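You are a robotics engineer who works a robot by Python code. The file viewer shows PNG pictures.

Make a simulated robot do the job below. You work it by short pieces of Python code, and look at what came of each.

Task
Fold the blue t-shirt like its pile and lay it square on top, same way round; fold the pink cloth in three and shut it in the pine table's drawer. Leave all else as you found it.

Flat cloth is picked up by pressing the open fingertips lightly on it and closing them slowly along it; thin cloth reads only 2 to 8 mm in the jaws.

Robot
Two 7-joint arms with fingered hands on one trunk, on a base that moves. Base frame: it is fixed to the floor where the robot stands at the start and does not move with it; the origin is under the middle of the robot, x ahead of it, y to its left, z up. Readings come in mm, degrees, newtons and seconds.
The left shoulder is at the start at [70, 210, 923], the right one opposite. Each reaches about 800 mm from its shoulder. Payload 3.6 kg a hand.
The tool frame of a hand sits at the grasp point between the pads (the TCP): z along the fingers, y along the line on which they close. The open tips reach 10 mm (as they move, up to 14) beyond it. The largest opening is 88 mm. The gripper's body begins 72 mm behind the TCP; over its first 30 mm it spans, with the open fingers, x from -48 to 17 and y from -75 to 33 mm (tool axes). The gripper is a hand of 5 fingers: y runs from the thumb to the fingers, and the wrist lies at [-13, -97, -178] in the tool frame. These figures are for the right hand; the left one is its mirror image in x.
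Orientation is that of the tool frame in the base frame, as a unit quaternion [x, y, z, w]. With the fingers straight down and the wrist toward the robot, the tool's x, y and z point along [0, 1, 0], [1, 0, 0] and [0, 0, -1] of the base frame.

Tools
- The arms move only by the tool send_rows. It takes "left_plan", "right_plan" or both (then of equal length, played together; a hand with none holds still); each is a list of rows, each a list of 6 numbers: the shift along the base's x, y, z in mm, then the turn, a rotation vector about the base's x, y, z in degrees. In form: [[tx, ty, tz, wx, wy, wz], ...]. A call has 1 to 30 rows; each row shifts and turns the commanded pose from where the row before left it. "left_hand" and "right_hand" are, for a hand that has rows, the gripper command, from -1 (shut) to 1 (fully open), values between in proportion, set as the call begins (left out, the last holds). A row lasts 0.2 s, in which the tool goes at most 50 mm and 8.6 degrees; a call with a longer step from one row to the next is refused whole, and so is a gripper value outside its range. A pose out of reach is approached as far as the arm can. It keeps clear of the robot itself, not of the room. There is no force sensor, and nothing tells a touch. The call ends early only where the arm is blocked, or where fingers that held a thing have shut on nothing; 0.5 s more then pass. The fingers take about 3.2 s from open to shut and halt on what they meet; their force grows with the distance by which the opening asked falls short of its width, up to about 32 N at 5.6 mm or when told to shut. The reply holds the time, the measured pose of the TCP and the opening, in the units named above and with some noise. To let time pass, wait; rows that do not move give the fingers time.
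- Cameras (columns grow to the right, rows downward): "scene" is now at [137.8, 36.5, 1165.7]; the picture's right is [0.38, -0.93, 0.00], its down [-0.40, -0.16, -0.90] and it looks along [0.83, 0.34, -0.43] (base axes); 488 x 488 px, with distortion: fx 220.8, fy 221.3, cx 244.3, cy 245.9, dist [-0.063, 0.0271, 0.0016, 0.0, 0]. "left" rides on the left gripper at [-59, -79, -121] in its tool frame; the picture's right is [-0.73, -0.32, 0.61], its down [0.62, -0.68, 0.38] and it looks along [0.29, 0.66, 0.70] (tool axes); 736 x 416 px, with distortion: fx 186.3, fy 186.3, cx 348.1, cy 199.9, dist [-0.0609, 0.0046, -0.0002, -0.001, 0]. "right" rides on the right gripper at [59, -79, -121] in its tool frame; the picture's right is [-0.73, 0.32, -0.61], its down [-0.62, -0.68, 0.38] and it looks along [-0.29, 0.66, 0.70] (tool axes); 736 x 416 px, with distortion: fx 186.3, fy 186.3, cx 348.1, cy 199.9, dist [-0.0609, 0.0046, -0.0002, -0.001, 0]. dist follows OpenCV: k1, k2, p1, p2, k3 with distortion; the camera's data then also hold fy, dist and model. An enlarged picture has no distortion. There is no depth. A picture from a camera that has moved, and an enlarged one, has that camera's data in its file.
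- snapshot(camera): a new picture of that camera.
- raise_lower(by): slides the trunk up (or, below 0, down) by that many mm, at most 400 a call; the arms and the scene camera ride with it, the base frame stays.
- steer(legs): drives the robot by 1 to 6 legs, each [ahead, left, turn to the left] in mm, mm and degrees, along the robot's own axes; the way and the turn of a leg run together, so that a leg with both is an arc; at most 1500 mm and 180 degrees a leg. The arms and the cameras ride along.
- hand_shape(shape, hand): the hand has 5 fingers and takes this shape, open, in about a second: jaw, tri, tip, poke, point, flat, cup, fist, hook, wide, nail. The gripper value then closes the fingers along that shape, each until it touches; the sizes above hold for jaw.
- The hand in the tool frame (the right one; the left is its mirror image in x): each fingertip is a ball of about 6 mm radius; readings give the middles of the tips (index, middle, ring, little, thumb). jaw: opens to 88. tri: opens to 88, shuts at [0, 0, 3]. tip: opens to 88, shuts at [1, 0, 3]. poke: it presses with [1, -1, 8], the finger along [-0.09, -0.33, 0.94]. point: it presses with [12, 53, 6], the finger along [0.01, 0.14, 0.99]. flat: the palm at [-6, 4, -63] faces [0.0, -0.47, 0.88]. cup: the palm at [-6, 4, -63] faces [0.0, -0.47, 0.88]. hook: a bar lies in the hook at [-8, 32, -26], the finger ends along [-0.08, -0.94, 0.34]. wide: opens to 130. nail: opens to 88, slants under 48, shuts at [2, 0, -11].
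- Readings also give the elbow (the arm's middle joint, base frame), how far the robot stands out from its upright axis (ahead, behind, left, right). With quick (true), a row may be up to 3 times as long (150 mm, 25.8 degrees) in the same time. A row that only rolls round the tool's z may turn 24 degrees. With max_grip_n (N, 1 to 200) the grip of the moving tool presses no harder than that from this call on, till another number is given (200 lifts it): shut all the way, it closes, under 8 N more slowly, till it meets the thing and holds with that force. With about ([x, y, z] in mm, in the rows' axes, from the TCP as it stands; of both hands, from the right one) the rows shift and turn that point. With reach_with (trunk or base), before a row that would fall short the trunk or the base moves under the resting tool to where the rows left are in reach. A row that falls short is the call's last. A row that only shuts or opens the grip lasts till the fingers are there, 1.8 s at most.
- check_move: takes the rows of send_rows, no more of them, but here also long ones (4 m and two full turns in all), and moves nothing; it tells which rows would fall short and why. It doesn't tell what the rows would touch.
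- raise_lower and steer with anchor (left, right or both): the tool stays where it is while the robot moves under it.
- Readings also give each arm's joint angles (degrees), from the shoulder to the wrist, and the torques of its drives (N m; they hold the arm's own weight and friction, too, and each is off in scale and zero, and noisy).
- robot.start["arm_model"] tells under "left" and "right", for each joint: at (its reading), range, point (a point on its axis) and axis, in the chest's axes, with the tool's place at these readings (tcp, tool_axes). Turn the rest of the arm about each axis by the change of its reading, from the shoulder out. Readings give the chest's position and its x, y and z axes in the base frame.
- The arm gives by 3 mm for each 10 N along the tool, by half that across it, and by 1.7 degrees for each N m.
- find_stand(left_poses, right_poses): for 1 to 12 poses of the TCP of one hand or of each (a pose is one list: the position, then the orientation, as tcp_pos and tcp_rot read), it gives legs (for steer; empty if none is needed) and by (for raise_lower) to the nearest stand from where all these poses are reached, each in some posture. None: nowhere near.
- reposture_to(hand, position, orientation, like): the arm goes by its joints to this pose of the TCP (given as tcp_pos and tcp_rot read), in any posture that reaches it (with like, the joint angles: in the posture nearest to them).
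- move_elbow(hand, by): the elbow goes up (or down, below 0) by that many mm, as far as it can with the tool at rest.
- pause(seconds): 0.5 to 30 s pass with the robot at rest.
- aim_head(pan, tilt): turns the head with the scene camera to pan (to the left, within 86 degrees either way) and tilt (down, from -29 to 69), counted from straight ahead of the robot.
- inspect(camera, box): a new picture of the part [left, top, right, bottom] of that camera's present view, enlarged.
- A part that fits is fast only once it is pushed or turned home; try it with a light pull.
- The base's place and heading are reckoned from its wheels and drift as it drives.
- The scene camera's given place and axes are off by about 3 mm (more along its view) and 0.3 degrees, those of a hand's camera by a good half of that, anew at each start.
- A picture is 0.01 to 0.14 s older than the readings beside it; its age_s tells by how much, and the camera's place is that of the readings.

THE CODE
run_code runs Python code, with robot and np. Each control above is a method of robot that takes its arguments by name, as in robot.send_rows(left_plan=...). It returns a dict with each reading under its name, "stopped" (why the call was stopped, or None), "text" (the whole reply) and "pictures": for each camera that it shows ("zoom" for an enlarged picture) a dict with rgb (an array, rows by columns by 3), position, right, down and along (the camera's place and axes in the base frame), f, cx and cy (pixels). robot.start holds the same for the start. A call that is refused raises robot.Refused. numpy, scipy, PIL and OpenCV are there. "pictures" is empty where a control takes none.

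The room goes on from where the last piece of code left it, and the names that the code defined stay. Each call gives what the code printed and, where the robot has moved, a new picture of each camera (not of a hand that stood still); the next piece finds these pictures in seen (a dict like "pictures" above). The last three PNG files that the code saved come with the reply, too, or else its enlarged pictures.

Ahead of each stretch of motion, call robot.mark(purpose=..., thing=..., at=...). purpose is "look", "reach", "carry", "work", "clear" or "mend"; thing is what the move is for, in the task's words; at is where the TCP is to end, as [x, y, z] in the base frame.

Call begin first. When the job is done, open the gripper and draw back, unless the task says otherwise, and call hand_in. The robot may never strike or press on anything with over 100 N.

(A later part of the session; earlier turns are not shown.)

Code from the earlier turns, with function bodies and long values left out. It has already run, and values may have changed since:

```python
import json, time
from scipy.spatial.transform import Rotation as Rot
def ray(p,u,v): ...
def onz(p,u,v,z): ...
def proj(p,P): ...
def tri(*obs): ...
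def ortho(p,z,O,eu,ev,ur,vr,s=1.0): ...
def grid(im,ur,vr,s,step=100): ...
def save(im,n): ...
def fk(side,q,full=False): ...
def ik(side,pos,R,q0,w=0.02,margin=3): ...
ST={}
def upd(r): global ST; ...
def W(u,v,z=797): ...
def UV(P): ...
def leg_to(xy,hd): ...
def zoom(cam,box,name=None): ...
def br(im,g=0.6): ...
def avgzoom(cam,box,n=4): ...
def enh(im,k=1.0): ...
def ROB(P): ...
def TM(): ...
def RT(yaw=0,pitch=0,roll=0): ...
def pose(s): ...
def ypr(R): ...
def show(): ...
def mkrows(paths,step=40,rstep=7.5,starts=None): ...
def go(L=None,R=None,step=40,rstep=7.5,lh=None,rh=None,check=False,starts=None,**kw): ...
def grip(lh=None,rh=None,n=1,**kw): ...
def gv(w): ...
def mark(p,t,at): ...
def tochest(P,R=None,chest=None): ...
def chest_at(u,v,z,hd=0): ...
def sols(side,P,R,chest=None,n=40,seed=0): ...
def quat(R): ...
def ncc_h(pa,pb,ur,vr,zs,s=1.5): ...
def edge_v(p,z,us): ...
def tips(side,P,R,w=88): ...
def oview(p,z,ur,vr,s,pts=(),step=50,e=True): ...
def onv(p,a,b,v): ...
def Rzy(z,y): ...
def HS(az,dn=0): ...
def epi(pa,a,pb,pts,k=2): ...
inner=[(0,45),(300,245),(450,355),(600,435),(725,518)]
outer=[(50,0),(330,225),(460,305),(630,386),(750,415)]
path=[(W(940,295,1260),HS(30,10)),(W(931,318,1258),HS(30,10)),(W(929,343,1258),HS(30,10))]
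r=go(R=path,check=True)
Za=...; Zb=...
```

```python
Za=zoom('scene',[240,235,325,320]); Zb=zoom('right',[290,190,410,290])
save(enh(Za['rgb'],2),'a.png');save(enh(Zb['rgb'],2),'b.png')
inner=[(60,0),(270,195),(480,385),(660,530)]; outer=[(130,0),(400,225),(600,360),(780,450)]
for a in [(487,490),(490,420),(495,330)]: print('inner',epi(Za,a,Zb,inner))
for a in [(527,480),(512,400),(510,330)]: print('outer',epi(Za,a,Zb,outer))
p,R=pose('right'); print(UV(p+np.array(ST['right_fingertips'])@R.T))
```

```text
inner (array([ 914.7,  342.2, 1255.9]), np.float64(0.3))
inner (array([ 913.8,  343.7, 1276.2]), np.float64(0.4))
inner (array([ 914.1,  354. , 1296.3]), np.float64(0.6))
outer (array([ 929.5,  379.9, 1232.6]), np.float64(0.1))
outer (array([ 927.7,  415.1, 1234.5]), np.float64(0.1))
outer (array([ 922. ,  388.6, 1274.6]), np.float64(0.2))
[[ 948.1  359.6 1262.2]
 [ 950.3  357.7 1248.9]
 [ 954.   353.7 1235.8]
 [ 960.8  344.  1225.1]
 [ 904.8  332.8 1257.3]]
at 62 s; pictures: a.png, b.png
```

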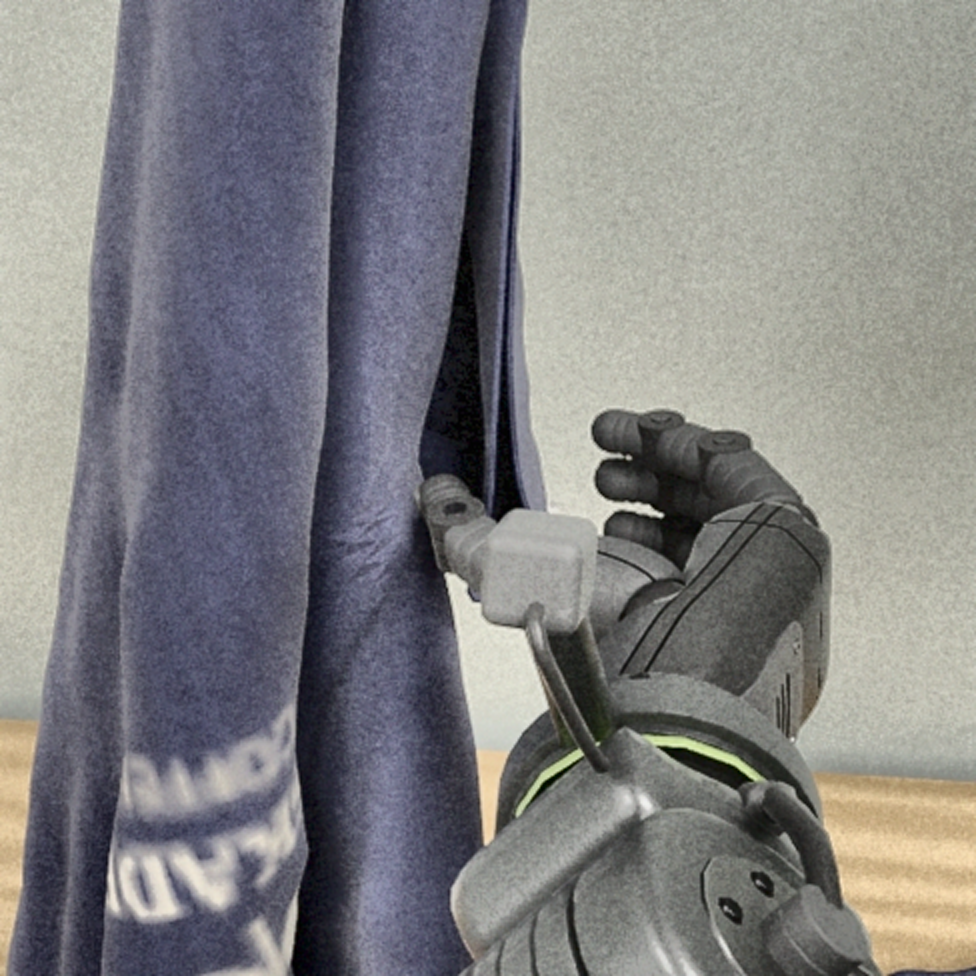

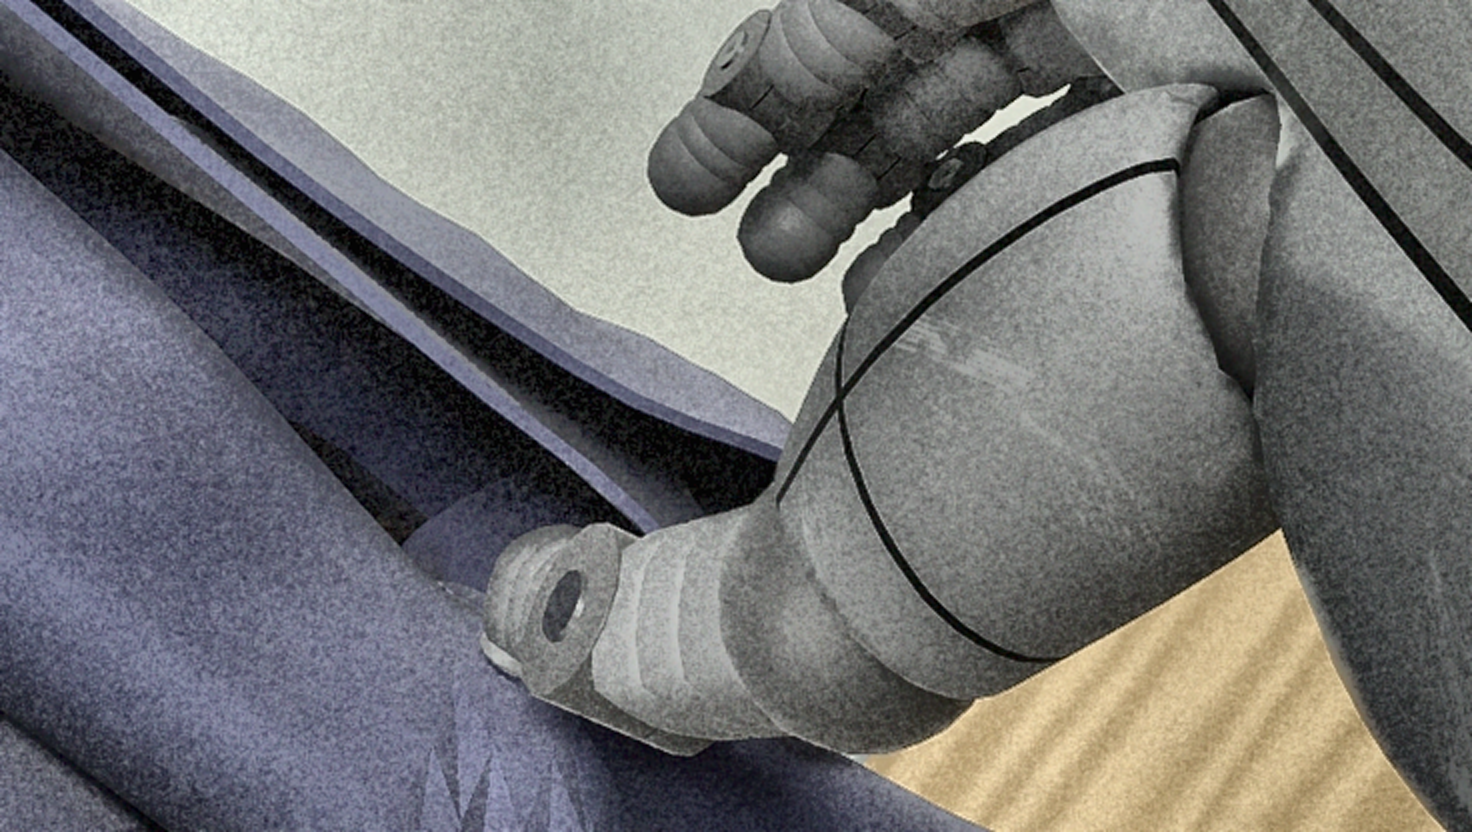

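```python
go(R=[(W(931,346,1272),HS(30,10)),(W(930,356,1272),HS(30,10))],step=6); show()
time.sleep(2)
Za=zoom('scene',[240,235,325,320]); Zb=zoom('right',[290,190,410,290])
save(enh(Za['rgb'],2),'a.png');save(enh(Zb['rgb'],2),'b.png')
```

```text
left uvz [ 878.9  344.4 1659.7] ypr [14.8 54.8  0.2] w 0.0 q [123.3, -2.9, -84.8, 53.5, 28.9, -77.7, 68.5] elb [ 692.7   -4.4 1567. ]
right uvz [ 930.   356.4 1272. ] ypr [-60.1  -0.3  80.2] w 39.4 q [39.3, 12.6, -39.5, 96.8, -27.1, -63.6, 137.6] elb [1118.1  -46.  1176. ]
robot uv [ 859.5 -324.8 1396.6] hd 0.2 t 63.1
at 64 s; pictures: scene, right, a.png, b.png
```

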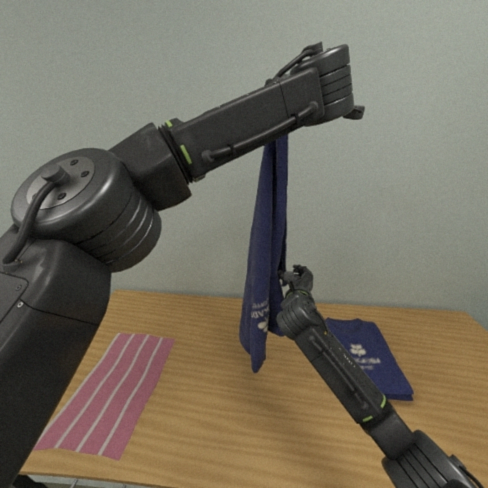

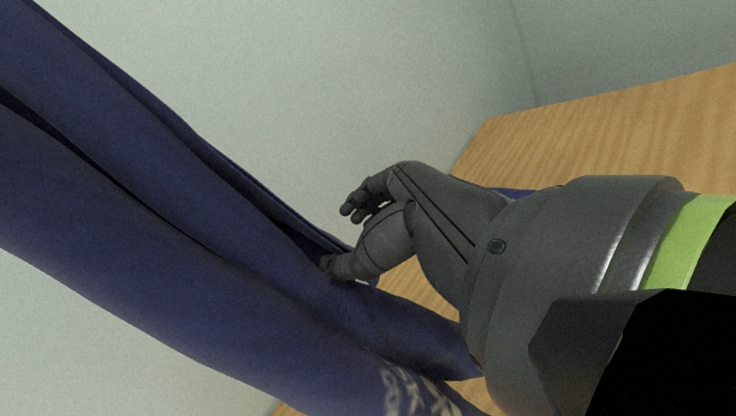

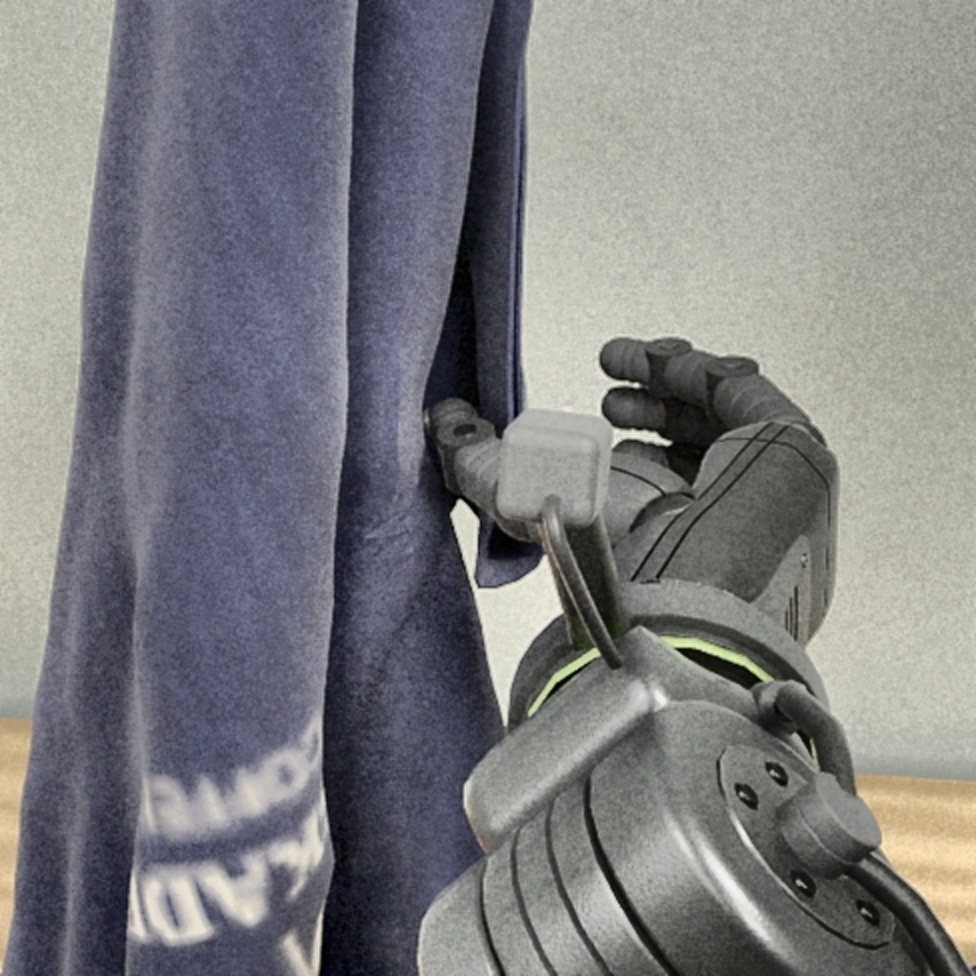

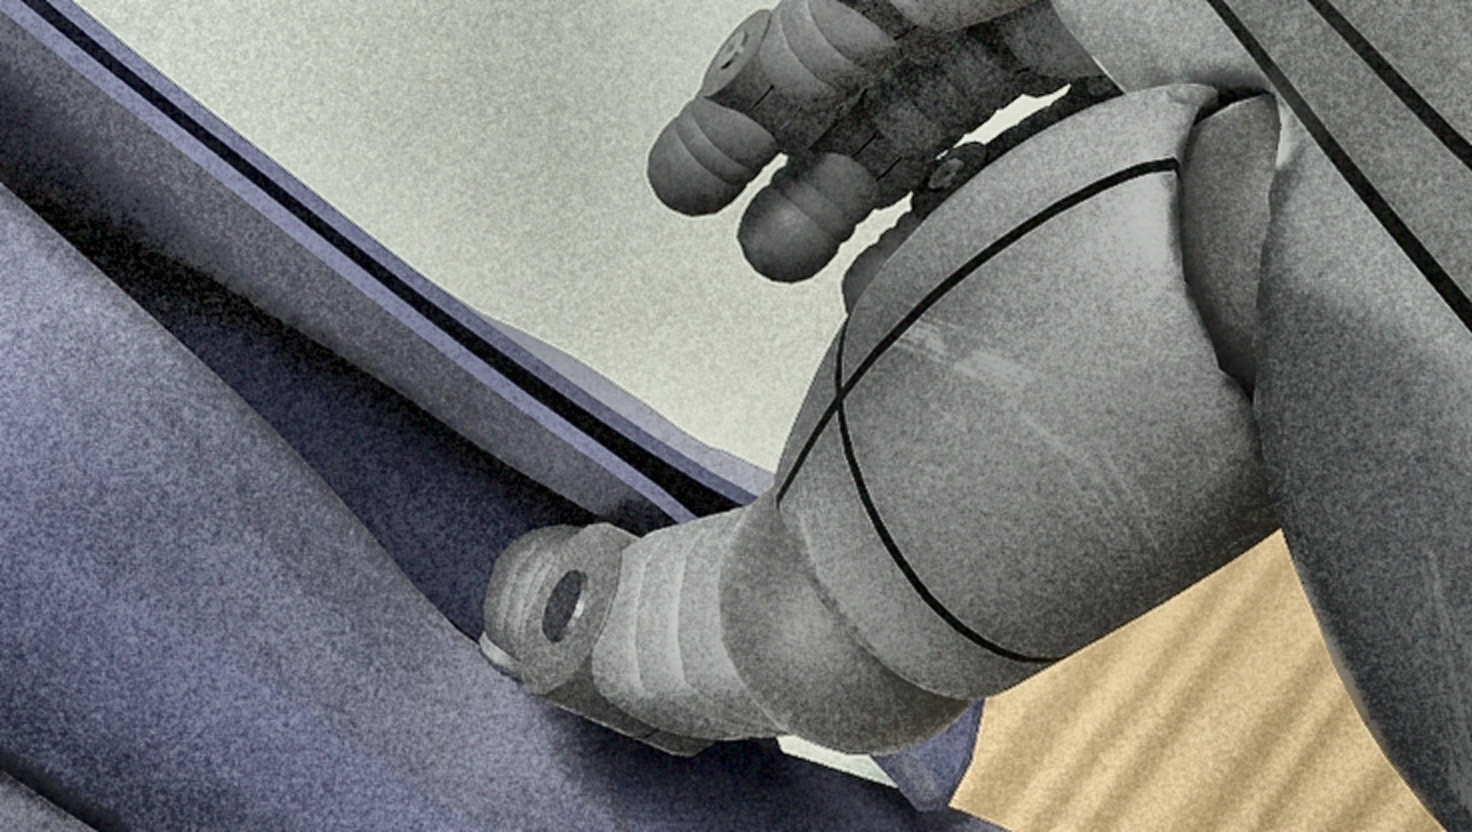

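```python
print(UV(tri((Za,480/2,585/2),(Zb,915/2,805/2))[0]),UV(onz(Za,240,292.5,1238)))
mark('reach','blue t-shirt',W(929,357,1266))
go(R=[(W(929,357,1266),HS(30,10))],step=1.5,rh=-1); grip(rh=-1); show()
Zb=zoom('right',[290,190,410,290]); Za=zoom('scene',[240,235,325,320])
save(enh(Za['rgb'],1.5),'a.png');save(enh(Zb['rgb'],1.5),'b.png')
```

```text
[ 913.8  335.2 1231.4] [ 913.4  326.  1238. ]
left uvz [ 878.9  344.1 1659.9] ypr [14.8 54.8  0.2] w 0.0 q [123.3, -2.9, -84.8, 53.5, 28.9, -77.7, 68.5] elb [ 692.7   -4.4 1567. ]
right uvz [ 929.2  355.8 1265.9] ypr [-60.1   0.1  79.9] w 0.0 q [38.8, 12.5, -39.8, 96.4, -27.9, -63.1, 137.9] elb [1117.4  -47.9 1174. ]
robot uv [ 859.5 -324.8 1396.6] hd 0.2 t 66.2
at 67 s; pictures: scene, right, a.png, b.png
```

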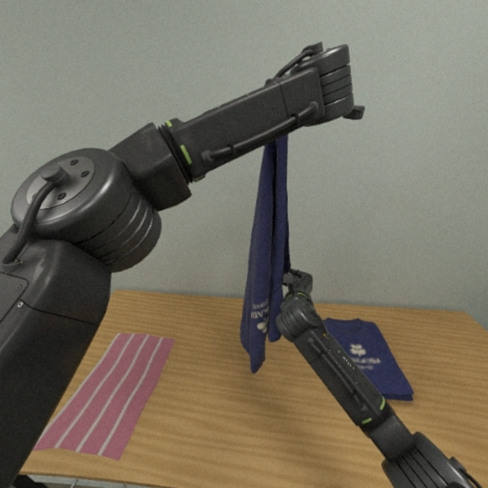

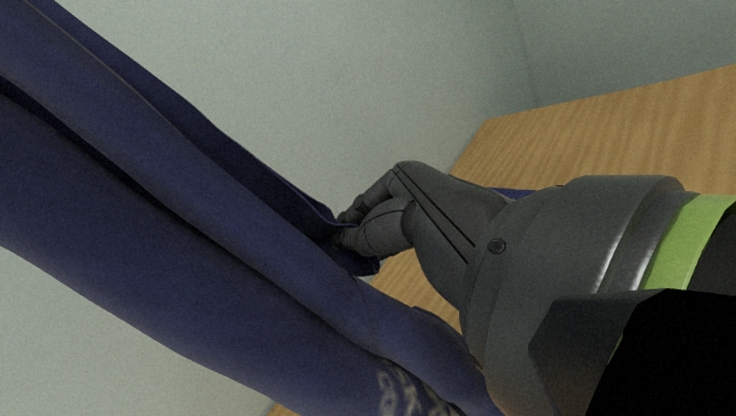

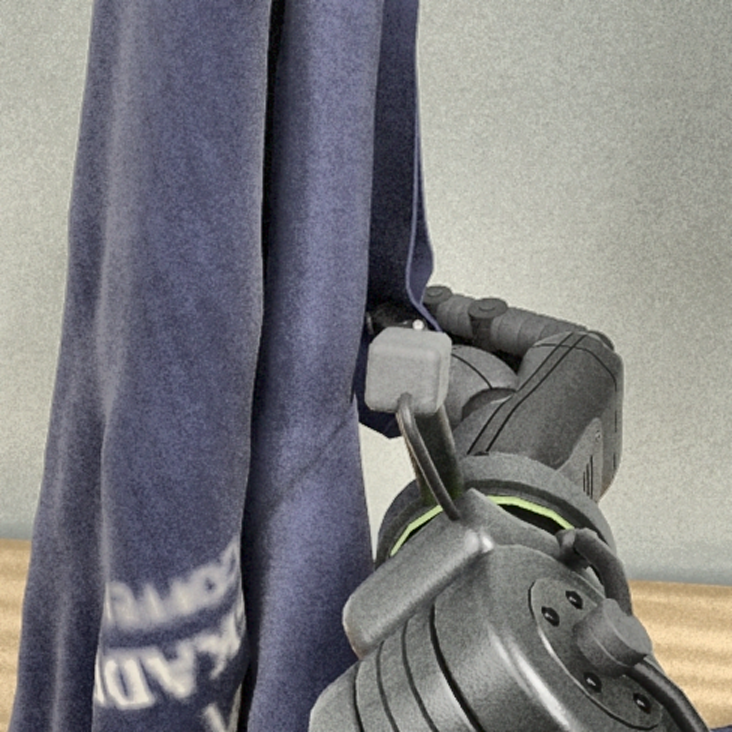

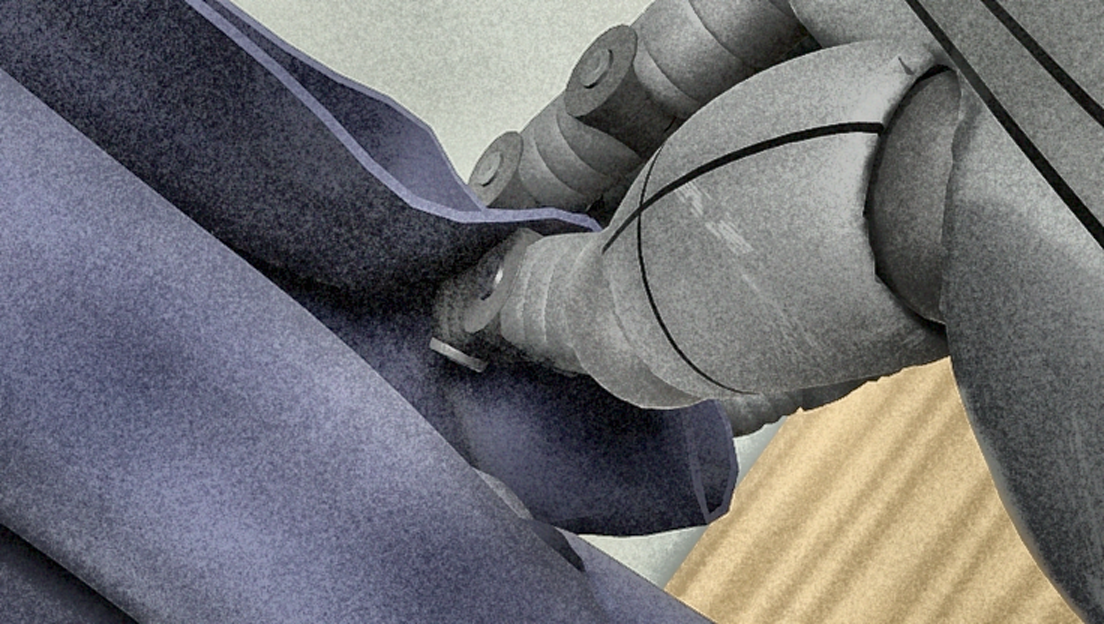

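```python
from scipy.spatial.transform import Slerp
def slerp(Ra,Rb,t): return Slerp([0,1],Rot.from_matrix([Ra,Rb]))(t).as_matrix()
pl,Rl=pose('left'); pr,Rr=pose('right')
m0=(UV(pl)+UV(pr))/2; m1=np.array([860,320,1590.]); d0=UV(pr)-UV(pl); a0=np.arctan2(d0[2],d0[0])
Lp=[];Rp=[]
for t in np.linspace(0,1,7)[1:]:
    a=a0*(1-t); D=385-20*np.sin(np.pi*t); d=np.array([np.cos(a)*D,d0[1]*(1-t),np.sin(a)*D]); m=m0+(m1-m0)*t
    Lp.append((W(*(m-d/2)),slerp(Rl,RT(-35,50),t))); Rp.append((W(*(m+d/2)),slerp(Rr,RT(25,50),t)))
r=go(L=Lp,R=Rp,step=25,check=True)
if r['text'].count('every row')>=1 and 'short' not in r['text']:
    mark('work','blue t-shirt',Rp[-1][0]); go(L=Lp,R=Rp,step=25); show()
```

```text
18 rows: every row is in reach
left fingertips at the last pose, as now bent (base frame): [[1166.0, 175.0, 1590.0], [1173.0, 189.0, 1590.0], [1167.0, 205.0, 1588.0], [1164.0, 219.0, 1596.0], [1161.0, 184.0, 1582.0]]
right fingertips at the last pose, as now bent (base frame): [[1297.0, -171.0, 1590.0], [1307.0, -183.0, 1589.0], [1314.0, -195.0, 1589.0], [1317.0, -209.0, 1597.0], [1297.0, -180.0, 1585.0]]
left uvz [ 666.8  320.5 1589.7] ypr [-34.8  50.3  -0.5] w 0.0 q [104.8, 50.4, -67.9, 81.7, 96.5, -36.8, -0.5] elb [ 429.9  -53.4 1464. ]
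right uvz [1053.2  320.7 1590.2] ypr [24.8 49.8  0.1] w 0.0 q [100.4, 49.7, -60.2, 89.2, 69.3, -44.3, 22.2] elb [1286.9  -42.9 1452. ]
robot uv [ 859.5 -324.8 1398. ] hd 0.2 t 72.2
at 72 s; pictures: scene, right, left
```

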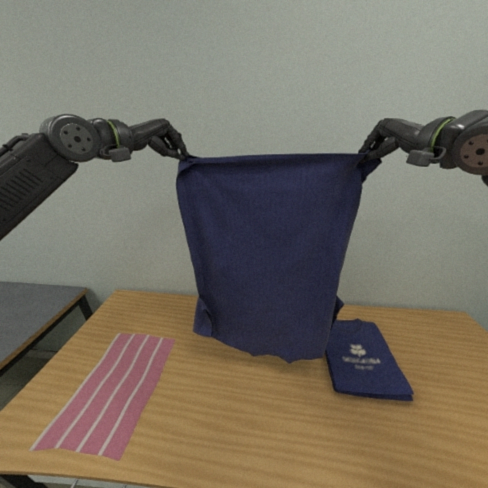

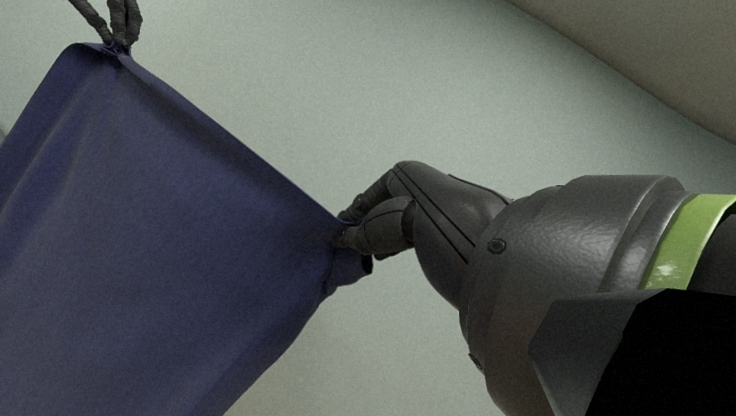

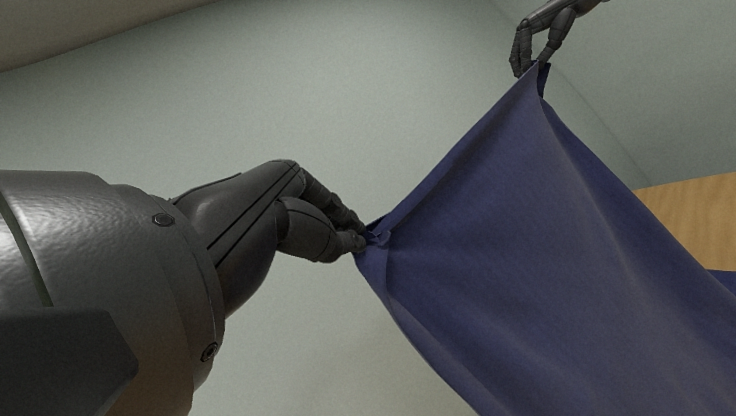

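```python
time.sleep(3)
Za=avgzoom('scene',[160,135,395,370],2); save(enh(Za['rgb'],2),'a.png')
Zb=avgzoom('scene',[185,260,350,375],2); save(enh(Zb['rgb'],2),'b.png')
z1=zoom('scene',[160,135,220,195]); z2=zoom('scene',[335,135,395,195]); z3=zoom('left',[330,200,420,290]); z4=zoom('right',[290,200,390,300])
save(np.vstack([np.hstack([enh(z1['rgb']),enh(z2['rgb'])]),np.hstack([enh(z3['rgb'])[:,124:612],enh(z4['rgb'])[:,124:612]])]),'c.png')
```

```text
at 77 s; pictures: a.png, b.png, c.png
```

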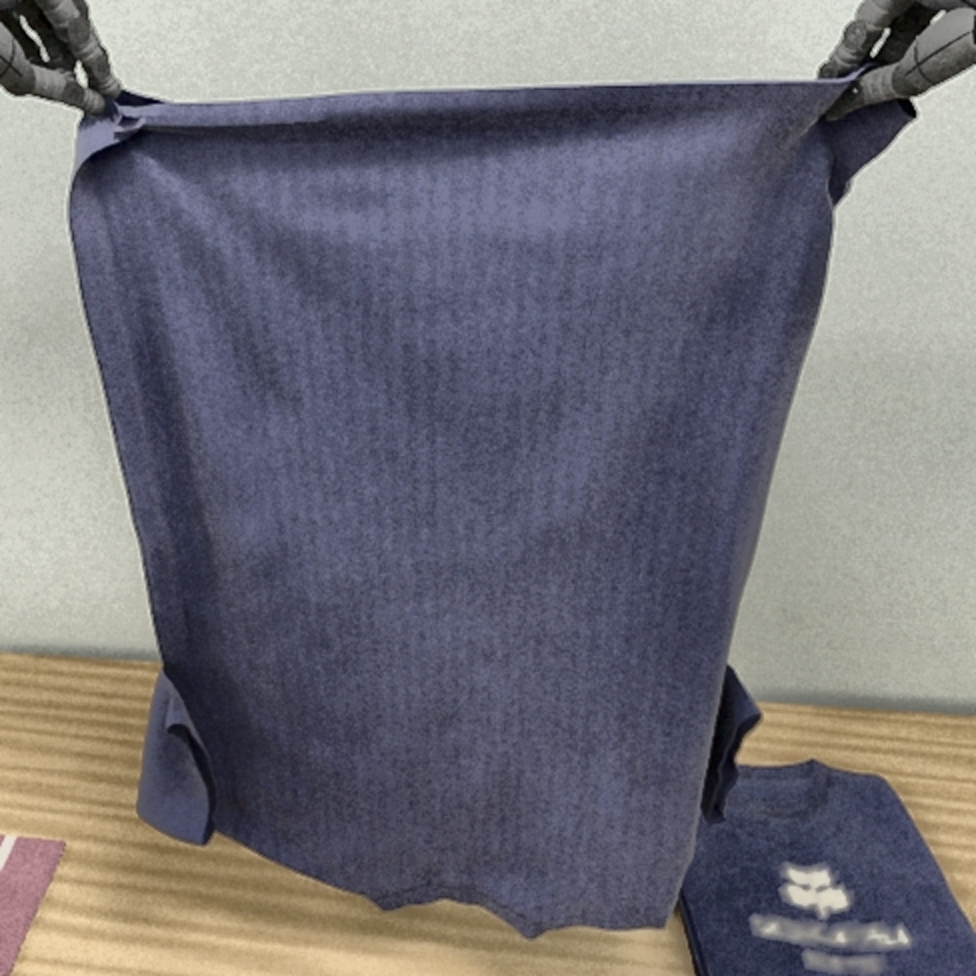

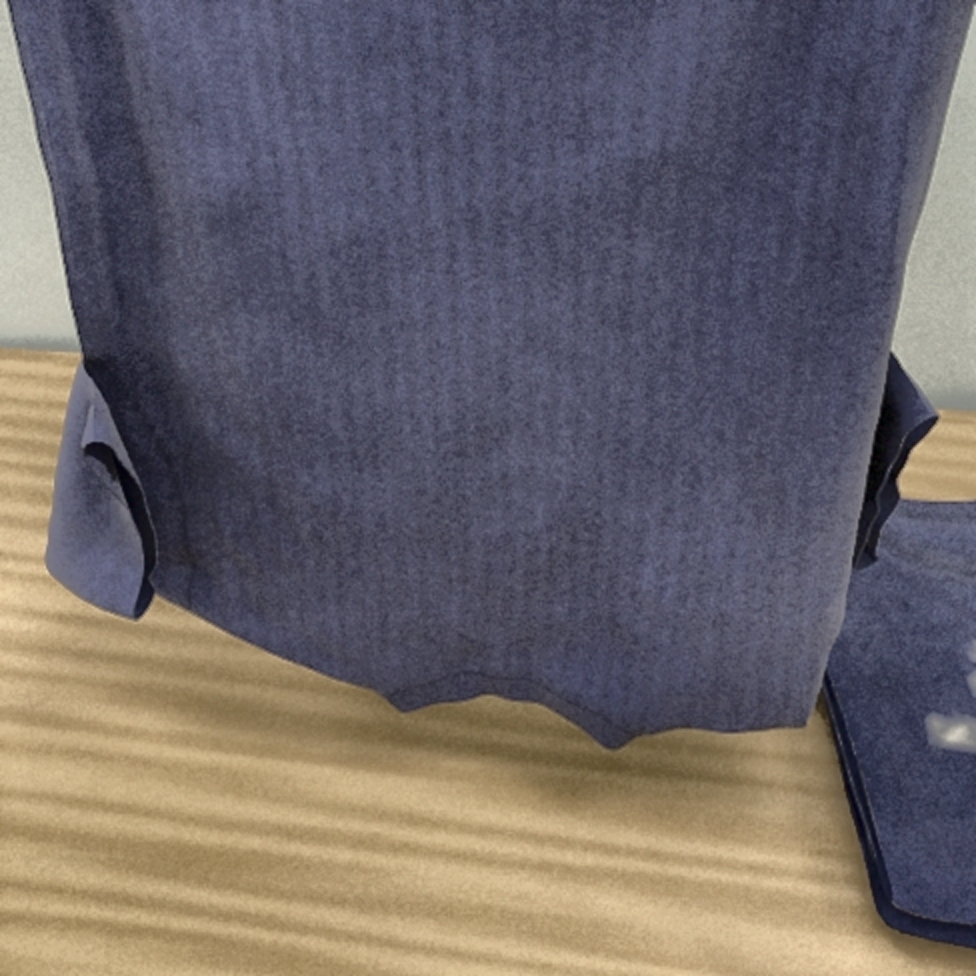

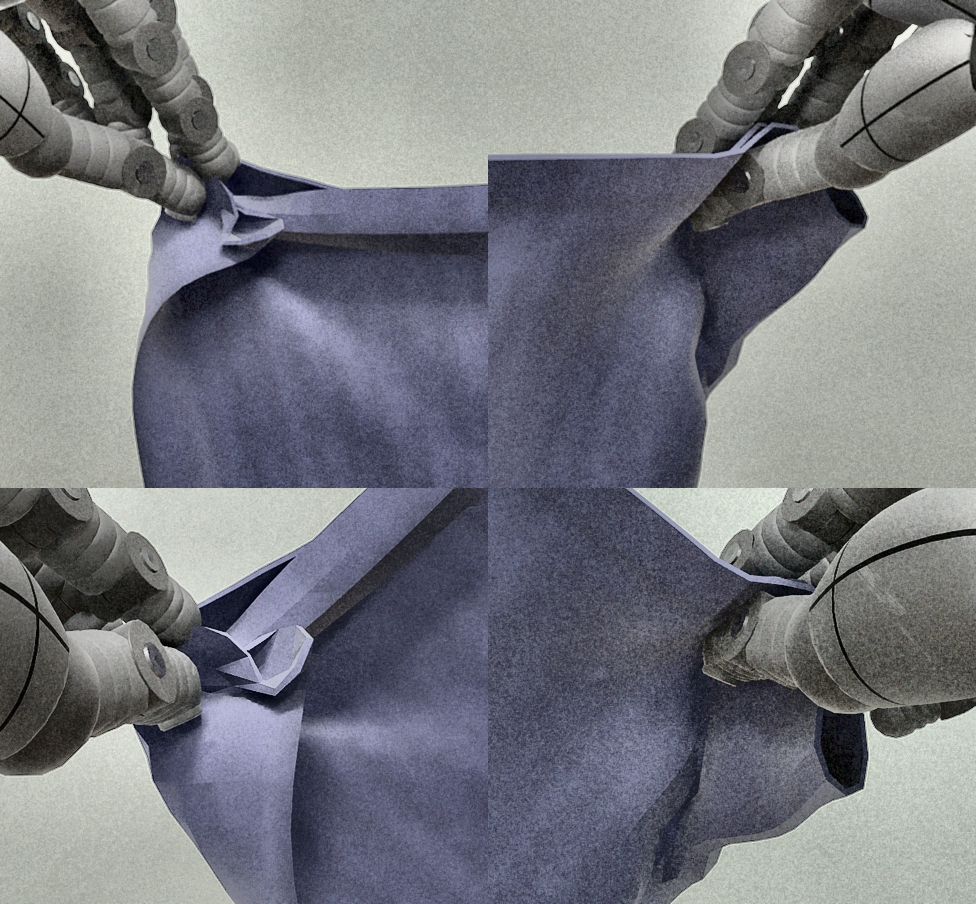

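```python
for a in [(405,712),(615,748),(490,695),(805,725),(88,362),(890,355)]: print(onv(Zb,a[0]/2,a[1]/2,320))
def track(side,q,poses,chest):
    out=[]
    for P,R in poses:
        p,Rc=tochest(P,R,chest); q,e,a=ik(side,p,Rc,np.array(q,float),w=0.05); out.append((q.round(),round(e,1),round(a,1)))
    return out
ch=chest_at(860,-625,1178)
for s,sg in(('left',-1),('right',1)):
    for o in track(s,ST[s+'_joint angles'],[(W(860+sg*193,-75,1320),RT(sg*30,50)),(W(860+sg*193,-75,1130),RT(sg*30,45)),(W(860+sg*193,75,900),RT(sg*20,30)),(W(860+sg*193,140,818),RT(sg*10,25))],ch): print(s,o)
```

```text
[838.7 320.  922.5]
[966.9 320.  905.5]
[889.2 320.  945. ]
[1073.7  320.   941.9]
[ 667.1  320.  1185.1]
[1067.8  320.  1222.2]
left (array([ 99.,  68., -66., 113.,  72., -37.,  32.]), np.float64(0.1), np.float64(0.0))
left (array([ 70.,  74., -66., 124.,  38., -23.,  51.]), np.float64(0.1), np.float64(0.0))
left (array([ 61.,  42., -75.,  76.,  29., -18.,  45.]), np.float64(0.1), np.float64(0.0))
left (array([ 65.,  18., -86.,  33.,  41.,  -8.,  42.]), np.float64(0.2), np.float64(0.0))
right (array([ 94.,  66., -59., 114.,  70., -40.,  31.]), np.float64(0.0), np.float64(0.0))
right (array([ 65.,  73., -60., 124.,  39., -25.,  48.]), np.float64(0.1), np.float64(0.0))
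right (array([ 59.,  41., -71.,  76.,  31., -19.,  40.]), np.float64(0.1), np.float64(0.0))
right (array([ 63.,  18., -80.,  33.,  42.,  -9.,  35.]), np.float64(0.2), np.float64(0.0))
at 77 s; pictures: none, as the robot has not moved
```

```python
UC=860
def both(du,v,z,yaw,pitch,uc=None):
    uc=UC if uc is None else uc
    return (W(uc-du,v,z),RT(-yaw,pitch)),(W(uc+du,v,z),RT(yaw,pitch))
def go2(*wps,**kw): return go(L=[w[0] for w in wps],R=[w[1] for w in wps],**kw)
mark('work','blue t-shirt',W(1053,-75,1130))
go2(both(193,225,1550,30,50),step=15)
upd(robot.steer(legs=[leg_to(W(860,-625),20.5)]))
upd(robot.raise_lower(by=-220))
go2(both(193,-75,1130,30,45),step=30)
upd(robot.aim_head(pan=0,tilt=40)); show()
```

```text
left uvz [ 667.9  -74.  1129.8] ypr [-30.2  45.    0.1] w 0.0 q [78.0, 75.3, -74.3, 124.0, 35.2, -22.3, 54.9] elb [ 362.7 -453.2 1163. ]
right uvz [1053.2  -74.6 1129.7] ypr [30.  45.1 -0.2] w 0.0 q [68.0, 73.8, -63.1, 124.6, 37.3, -24.9, 50.8] elb [1359.8 -450.2 1148. ]
robot uv [ 860.2 -628.  1176.4] hd 0.2 t 89.3
at 89 s; pictures: scene, right, left
```

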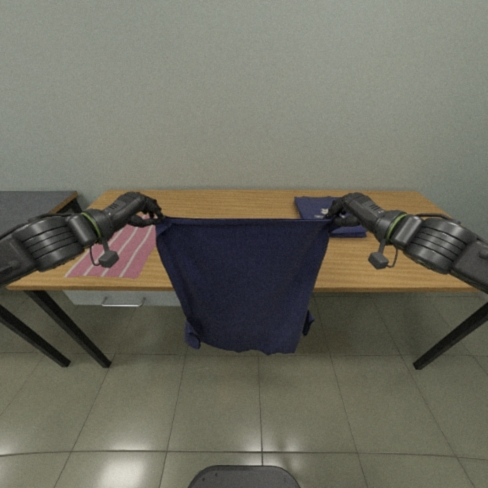

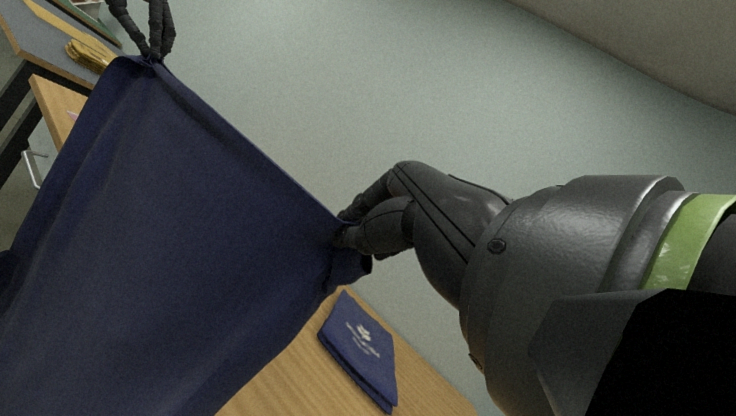

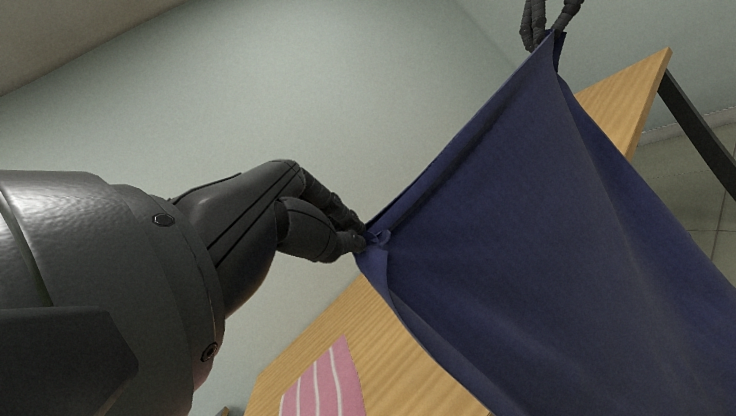

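```python
mark('work','blue t-shirt',W(1053,470,930))
go2(both(193,30,1030,25,38),both(193,75,930,18,30),step=25)
upd(robot.steer(legs=[leg_to(W(860,-235),20.5)])); show()
```

```text
left uvz [673.5 469.4 929.1] ypr [-18.4  29.8  -0.2] w 0.0 q [67.6, 45.5, -80.9, 82.0, 25.6, -22.5, 55.1] elb [ 456.7   58.2 1091. ]
right uvz [1059.9  467.   929. ] ypr [17.6 29.9  0.1] w 0.0 q [61.5, 43.6, -71.0, 81.7, 29.7, -24.9, 44.5] elb [1267.    46.7 1070. ]
robot uv [ 862.5 -237.4 1176.5] hd -0.6 t 95.6
at 96 s; pictures: scene, right, left
```

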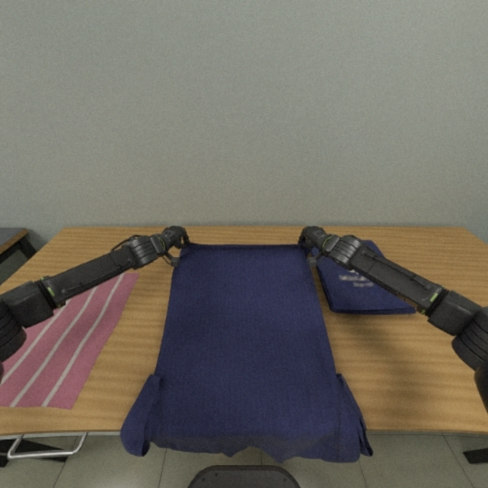

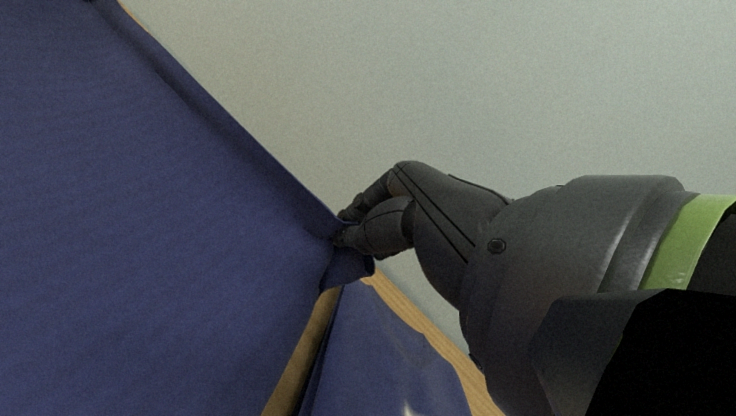

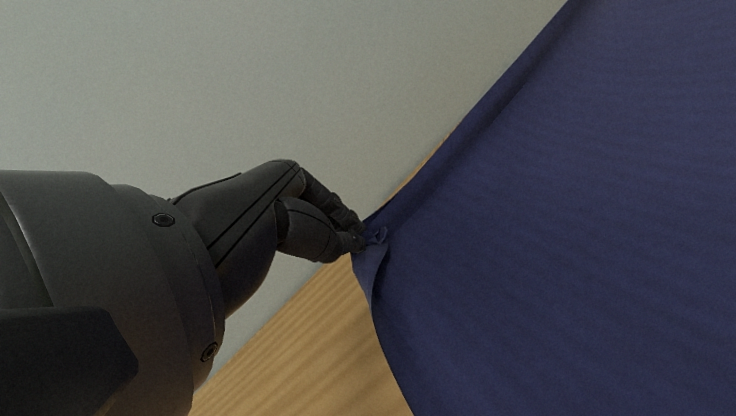

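```python
z1=avgzoom('scene',[105,365,205,470],2); z2=avgzoom('scene',[290,365,390,470],2)
save(np.hstack([enh(z1['rgb'],1.5),enh(z2['rgb'],1.5)]),'a.png')
save(oview(seen['scene'],806,(400,1450),(-150,780),1.0,step=100),'b.png')
```

```text
at 97 s; pictures: a.png, b.png
```

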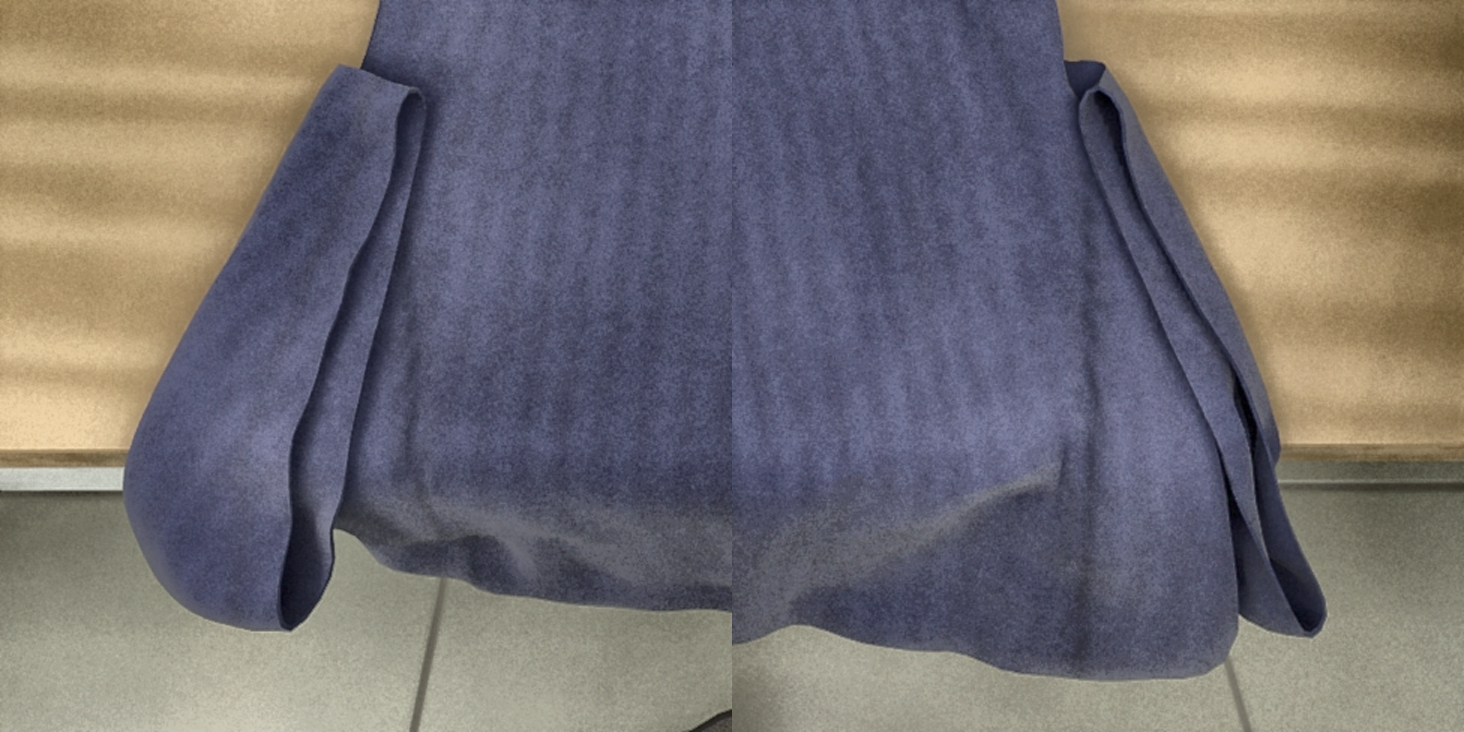

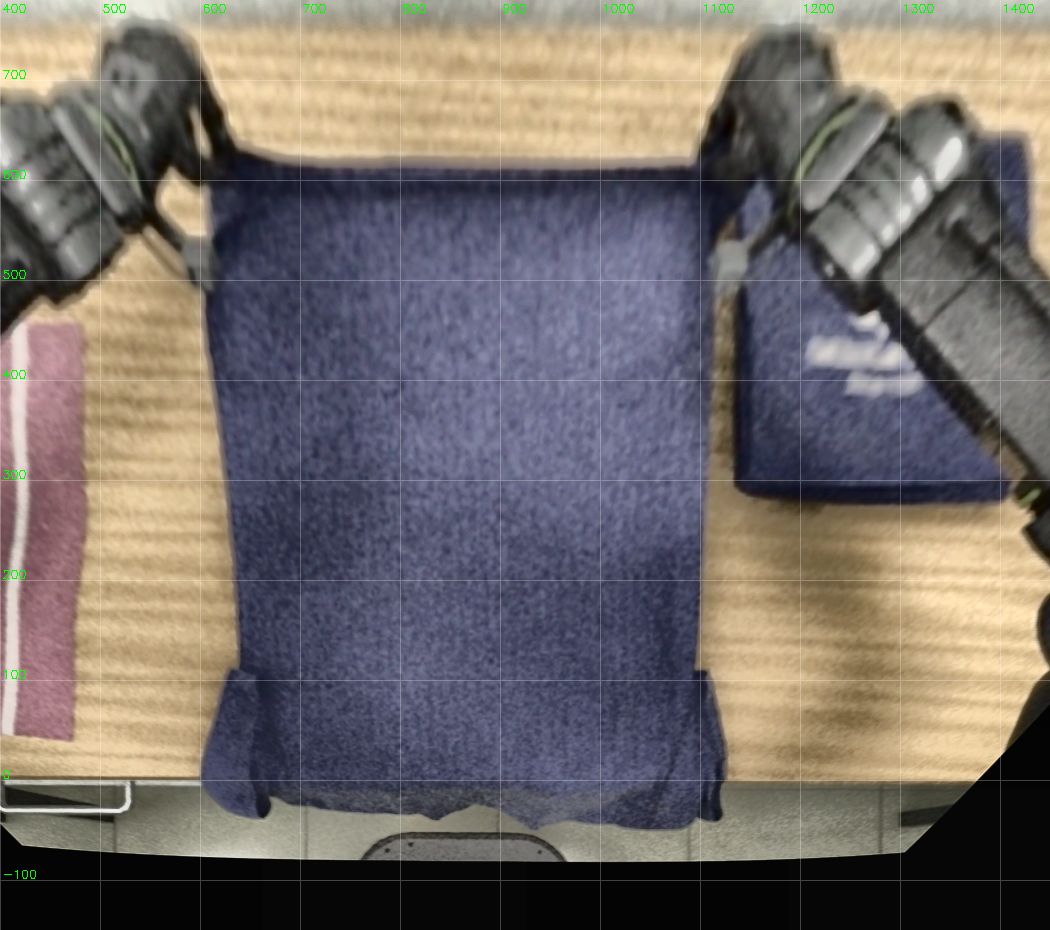

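```python
mark('work','blue t-shirt',W(1055,675,822))
upd(robot.steer(legs=[leg_to(W(862,-95),20.5)])); show()
UC=863
wp=[both(194,650,870,12,28),both(194,672,826,10,27)]
r=go2(*wp,step=15,check=True)
if 'short' not in r['text']: go2(*wp,step=15); show()
upd(robot.aim_head(pan=0,tilt=50))
save(oview(robot.snapshot(camera='scene')['pictures']['scene'],806,(400,1450),(-150,780),1.0,step=100),'b.png')
```

```text
left uvz [667.  610.6 930.9] ypr [-18.   29.9  -0.1] w 0.0 q [67.8, 45.3, -81.0, 81.7, 25.8, -22.4, 54.9] elb [ 454.2  200.1 1092. ]
right uvz [1053.7  611.6  930.3] ypr [18.1 30.   0. ] w 0.0 q [61.6, 43.4, -71.1, 81.2, 29.8, -24.7, 44.4] elb [1263.8  195.3 1070. ]
robot uv [ 862.6  -88.  1176.5] hd -0.1 t 98.7
9 rows: every row is in reach
left fingertips at the last pose, as now bent (base frame): [[1498.0, 299.0, 824.0], [1499.0, 314.0, 823.0], [1487.0, 326.0, 825.0], [1482.0, 339.0, 835.0], [1488.0, 304.0, 820.0]]
right fingertips at the last pose, as now bent (base frame): [[1630.0, -51.0, 824.0], [1638.0, -65.0, 823.0], [1640.0, -79.0, 824.0], [1642.0, -92.0, 834.0], [1628.0, -60.0, 823.0]]
left uvz [668.9 673.6 826.3] ypr [-10.   27.    0.1] w 0.0 q [62.1, 22.9, -78.4, 42.6, 21.2, -11.9, 54.6] elb [ 559.5  241.9 1044. ]
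right uvz [1056.8  671.9  825.6] ypr [10.  27.1 -0. ] w 0.0 q [59.0, 22.3, -70.0, 43.1, 25.4, -13.1, 42.9] elb [1163.7  235.9 1034. ]
robot uv [ 862.6  -88.  1176.5] hd -0.1 t 102.1
at 103 s; pictures: scene, right, left, b.png
```

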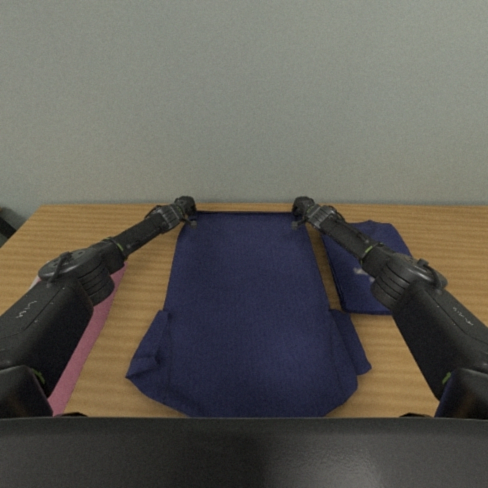

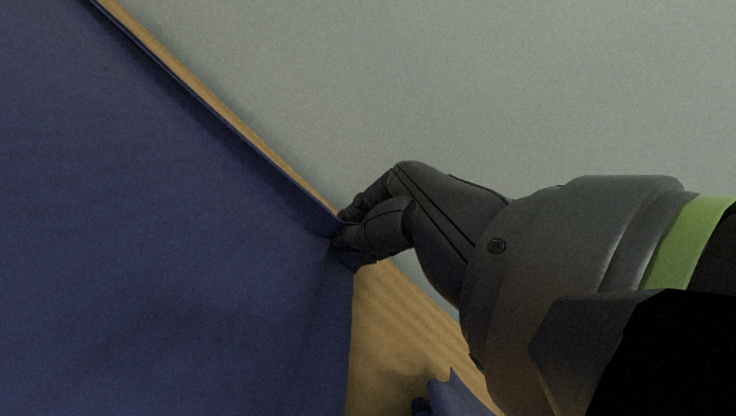

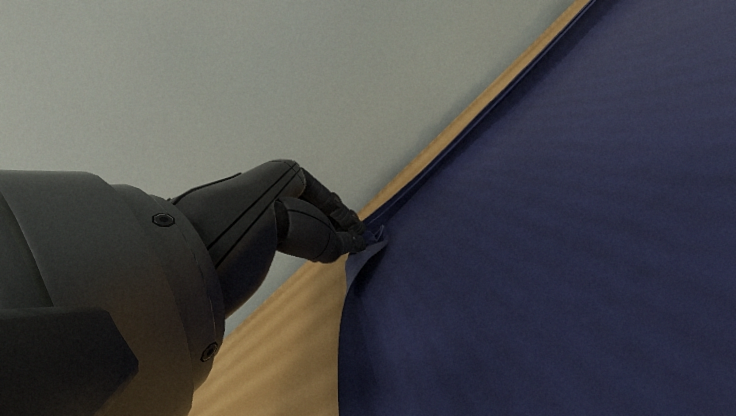

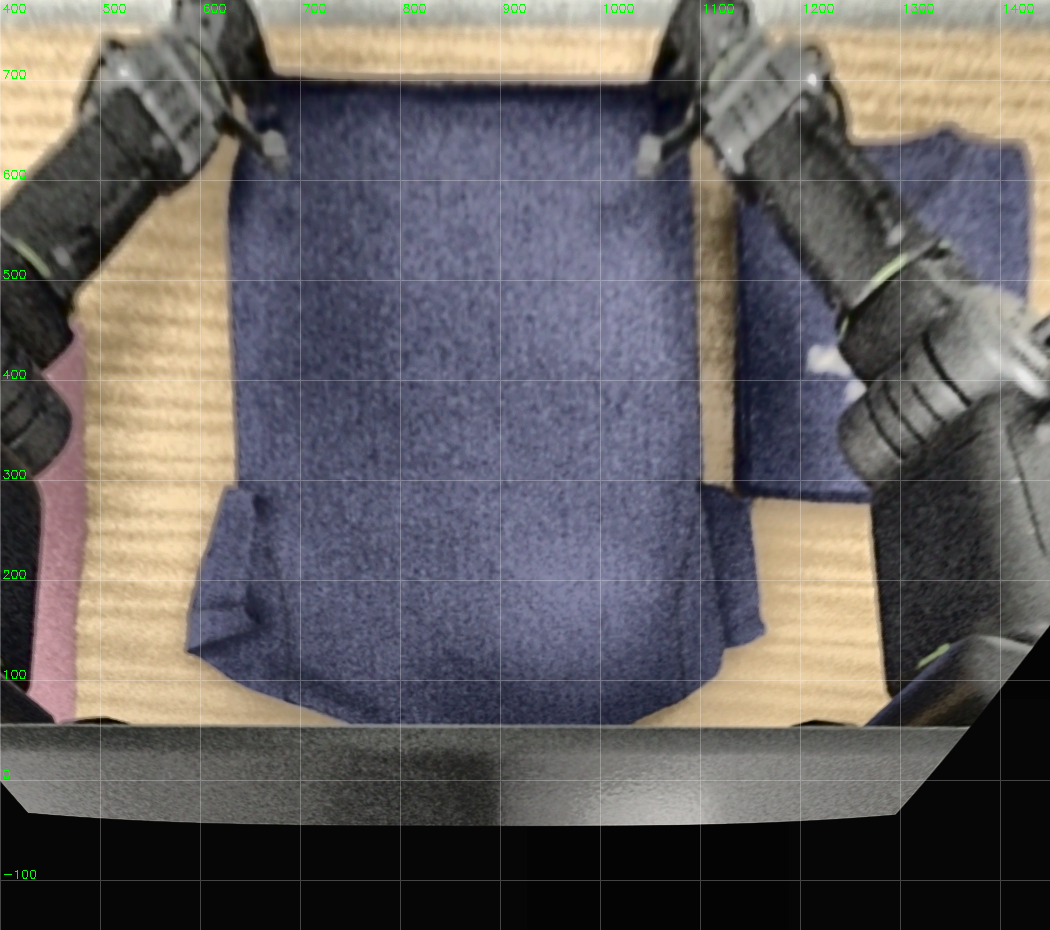

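```python
mark('clear','blue t-shirt',W(1075,640,920))
grip(lh=gv(32),rh=gv(32))
go2(both(197,680,865,10,25),both(215,610,930,25,20),step=[12,25]); show()
z1=avgzoom('scene',[110,295,200,400],2); z2=avgzoom('scene',[300,295,390,400],2)
save(np.hstack([enh(z1['rgb'],1.5),enh(z2['rgb'],1.5)]),'a.png')
```

```text
left uvz [647.7 609.4 930.5] ypr [-24.9  20.   -0.5] w 32.3 q [94.2, 41.7, -119.4, 73.7, 81.3, -8.9, 22.1] elb [ 467.2  226.2 1182. ]
right uvz [1078.2  609.8  929.9] ypr [24.9 19.9 -0. ] w 32.0 q [78.9, 44.7, -92.8, 73.7, 73.7, -20.9, 13.2] elb [1268.2  212.8 1131. ]
robot uv [ 862.6  -88.  1178.4] hd -0.1 t 108.2
at 108 s; pictures: scene, right, left, a.png
```

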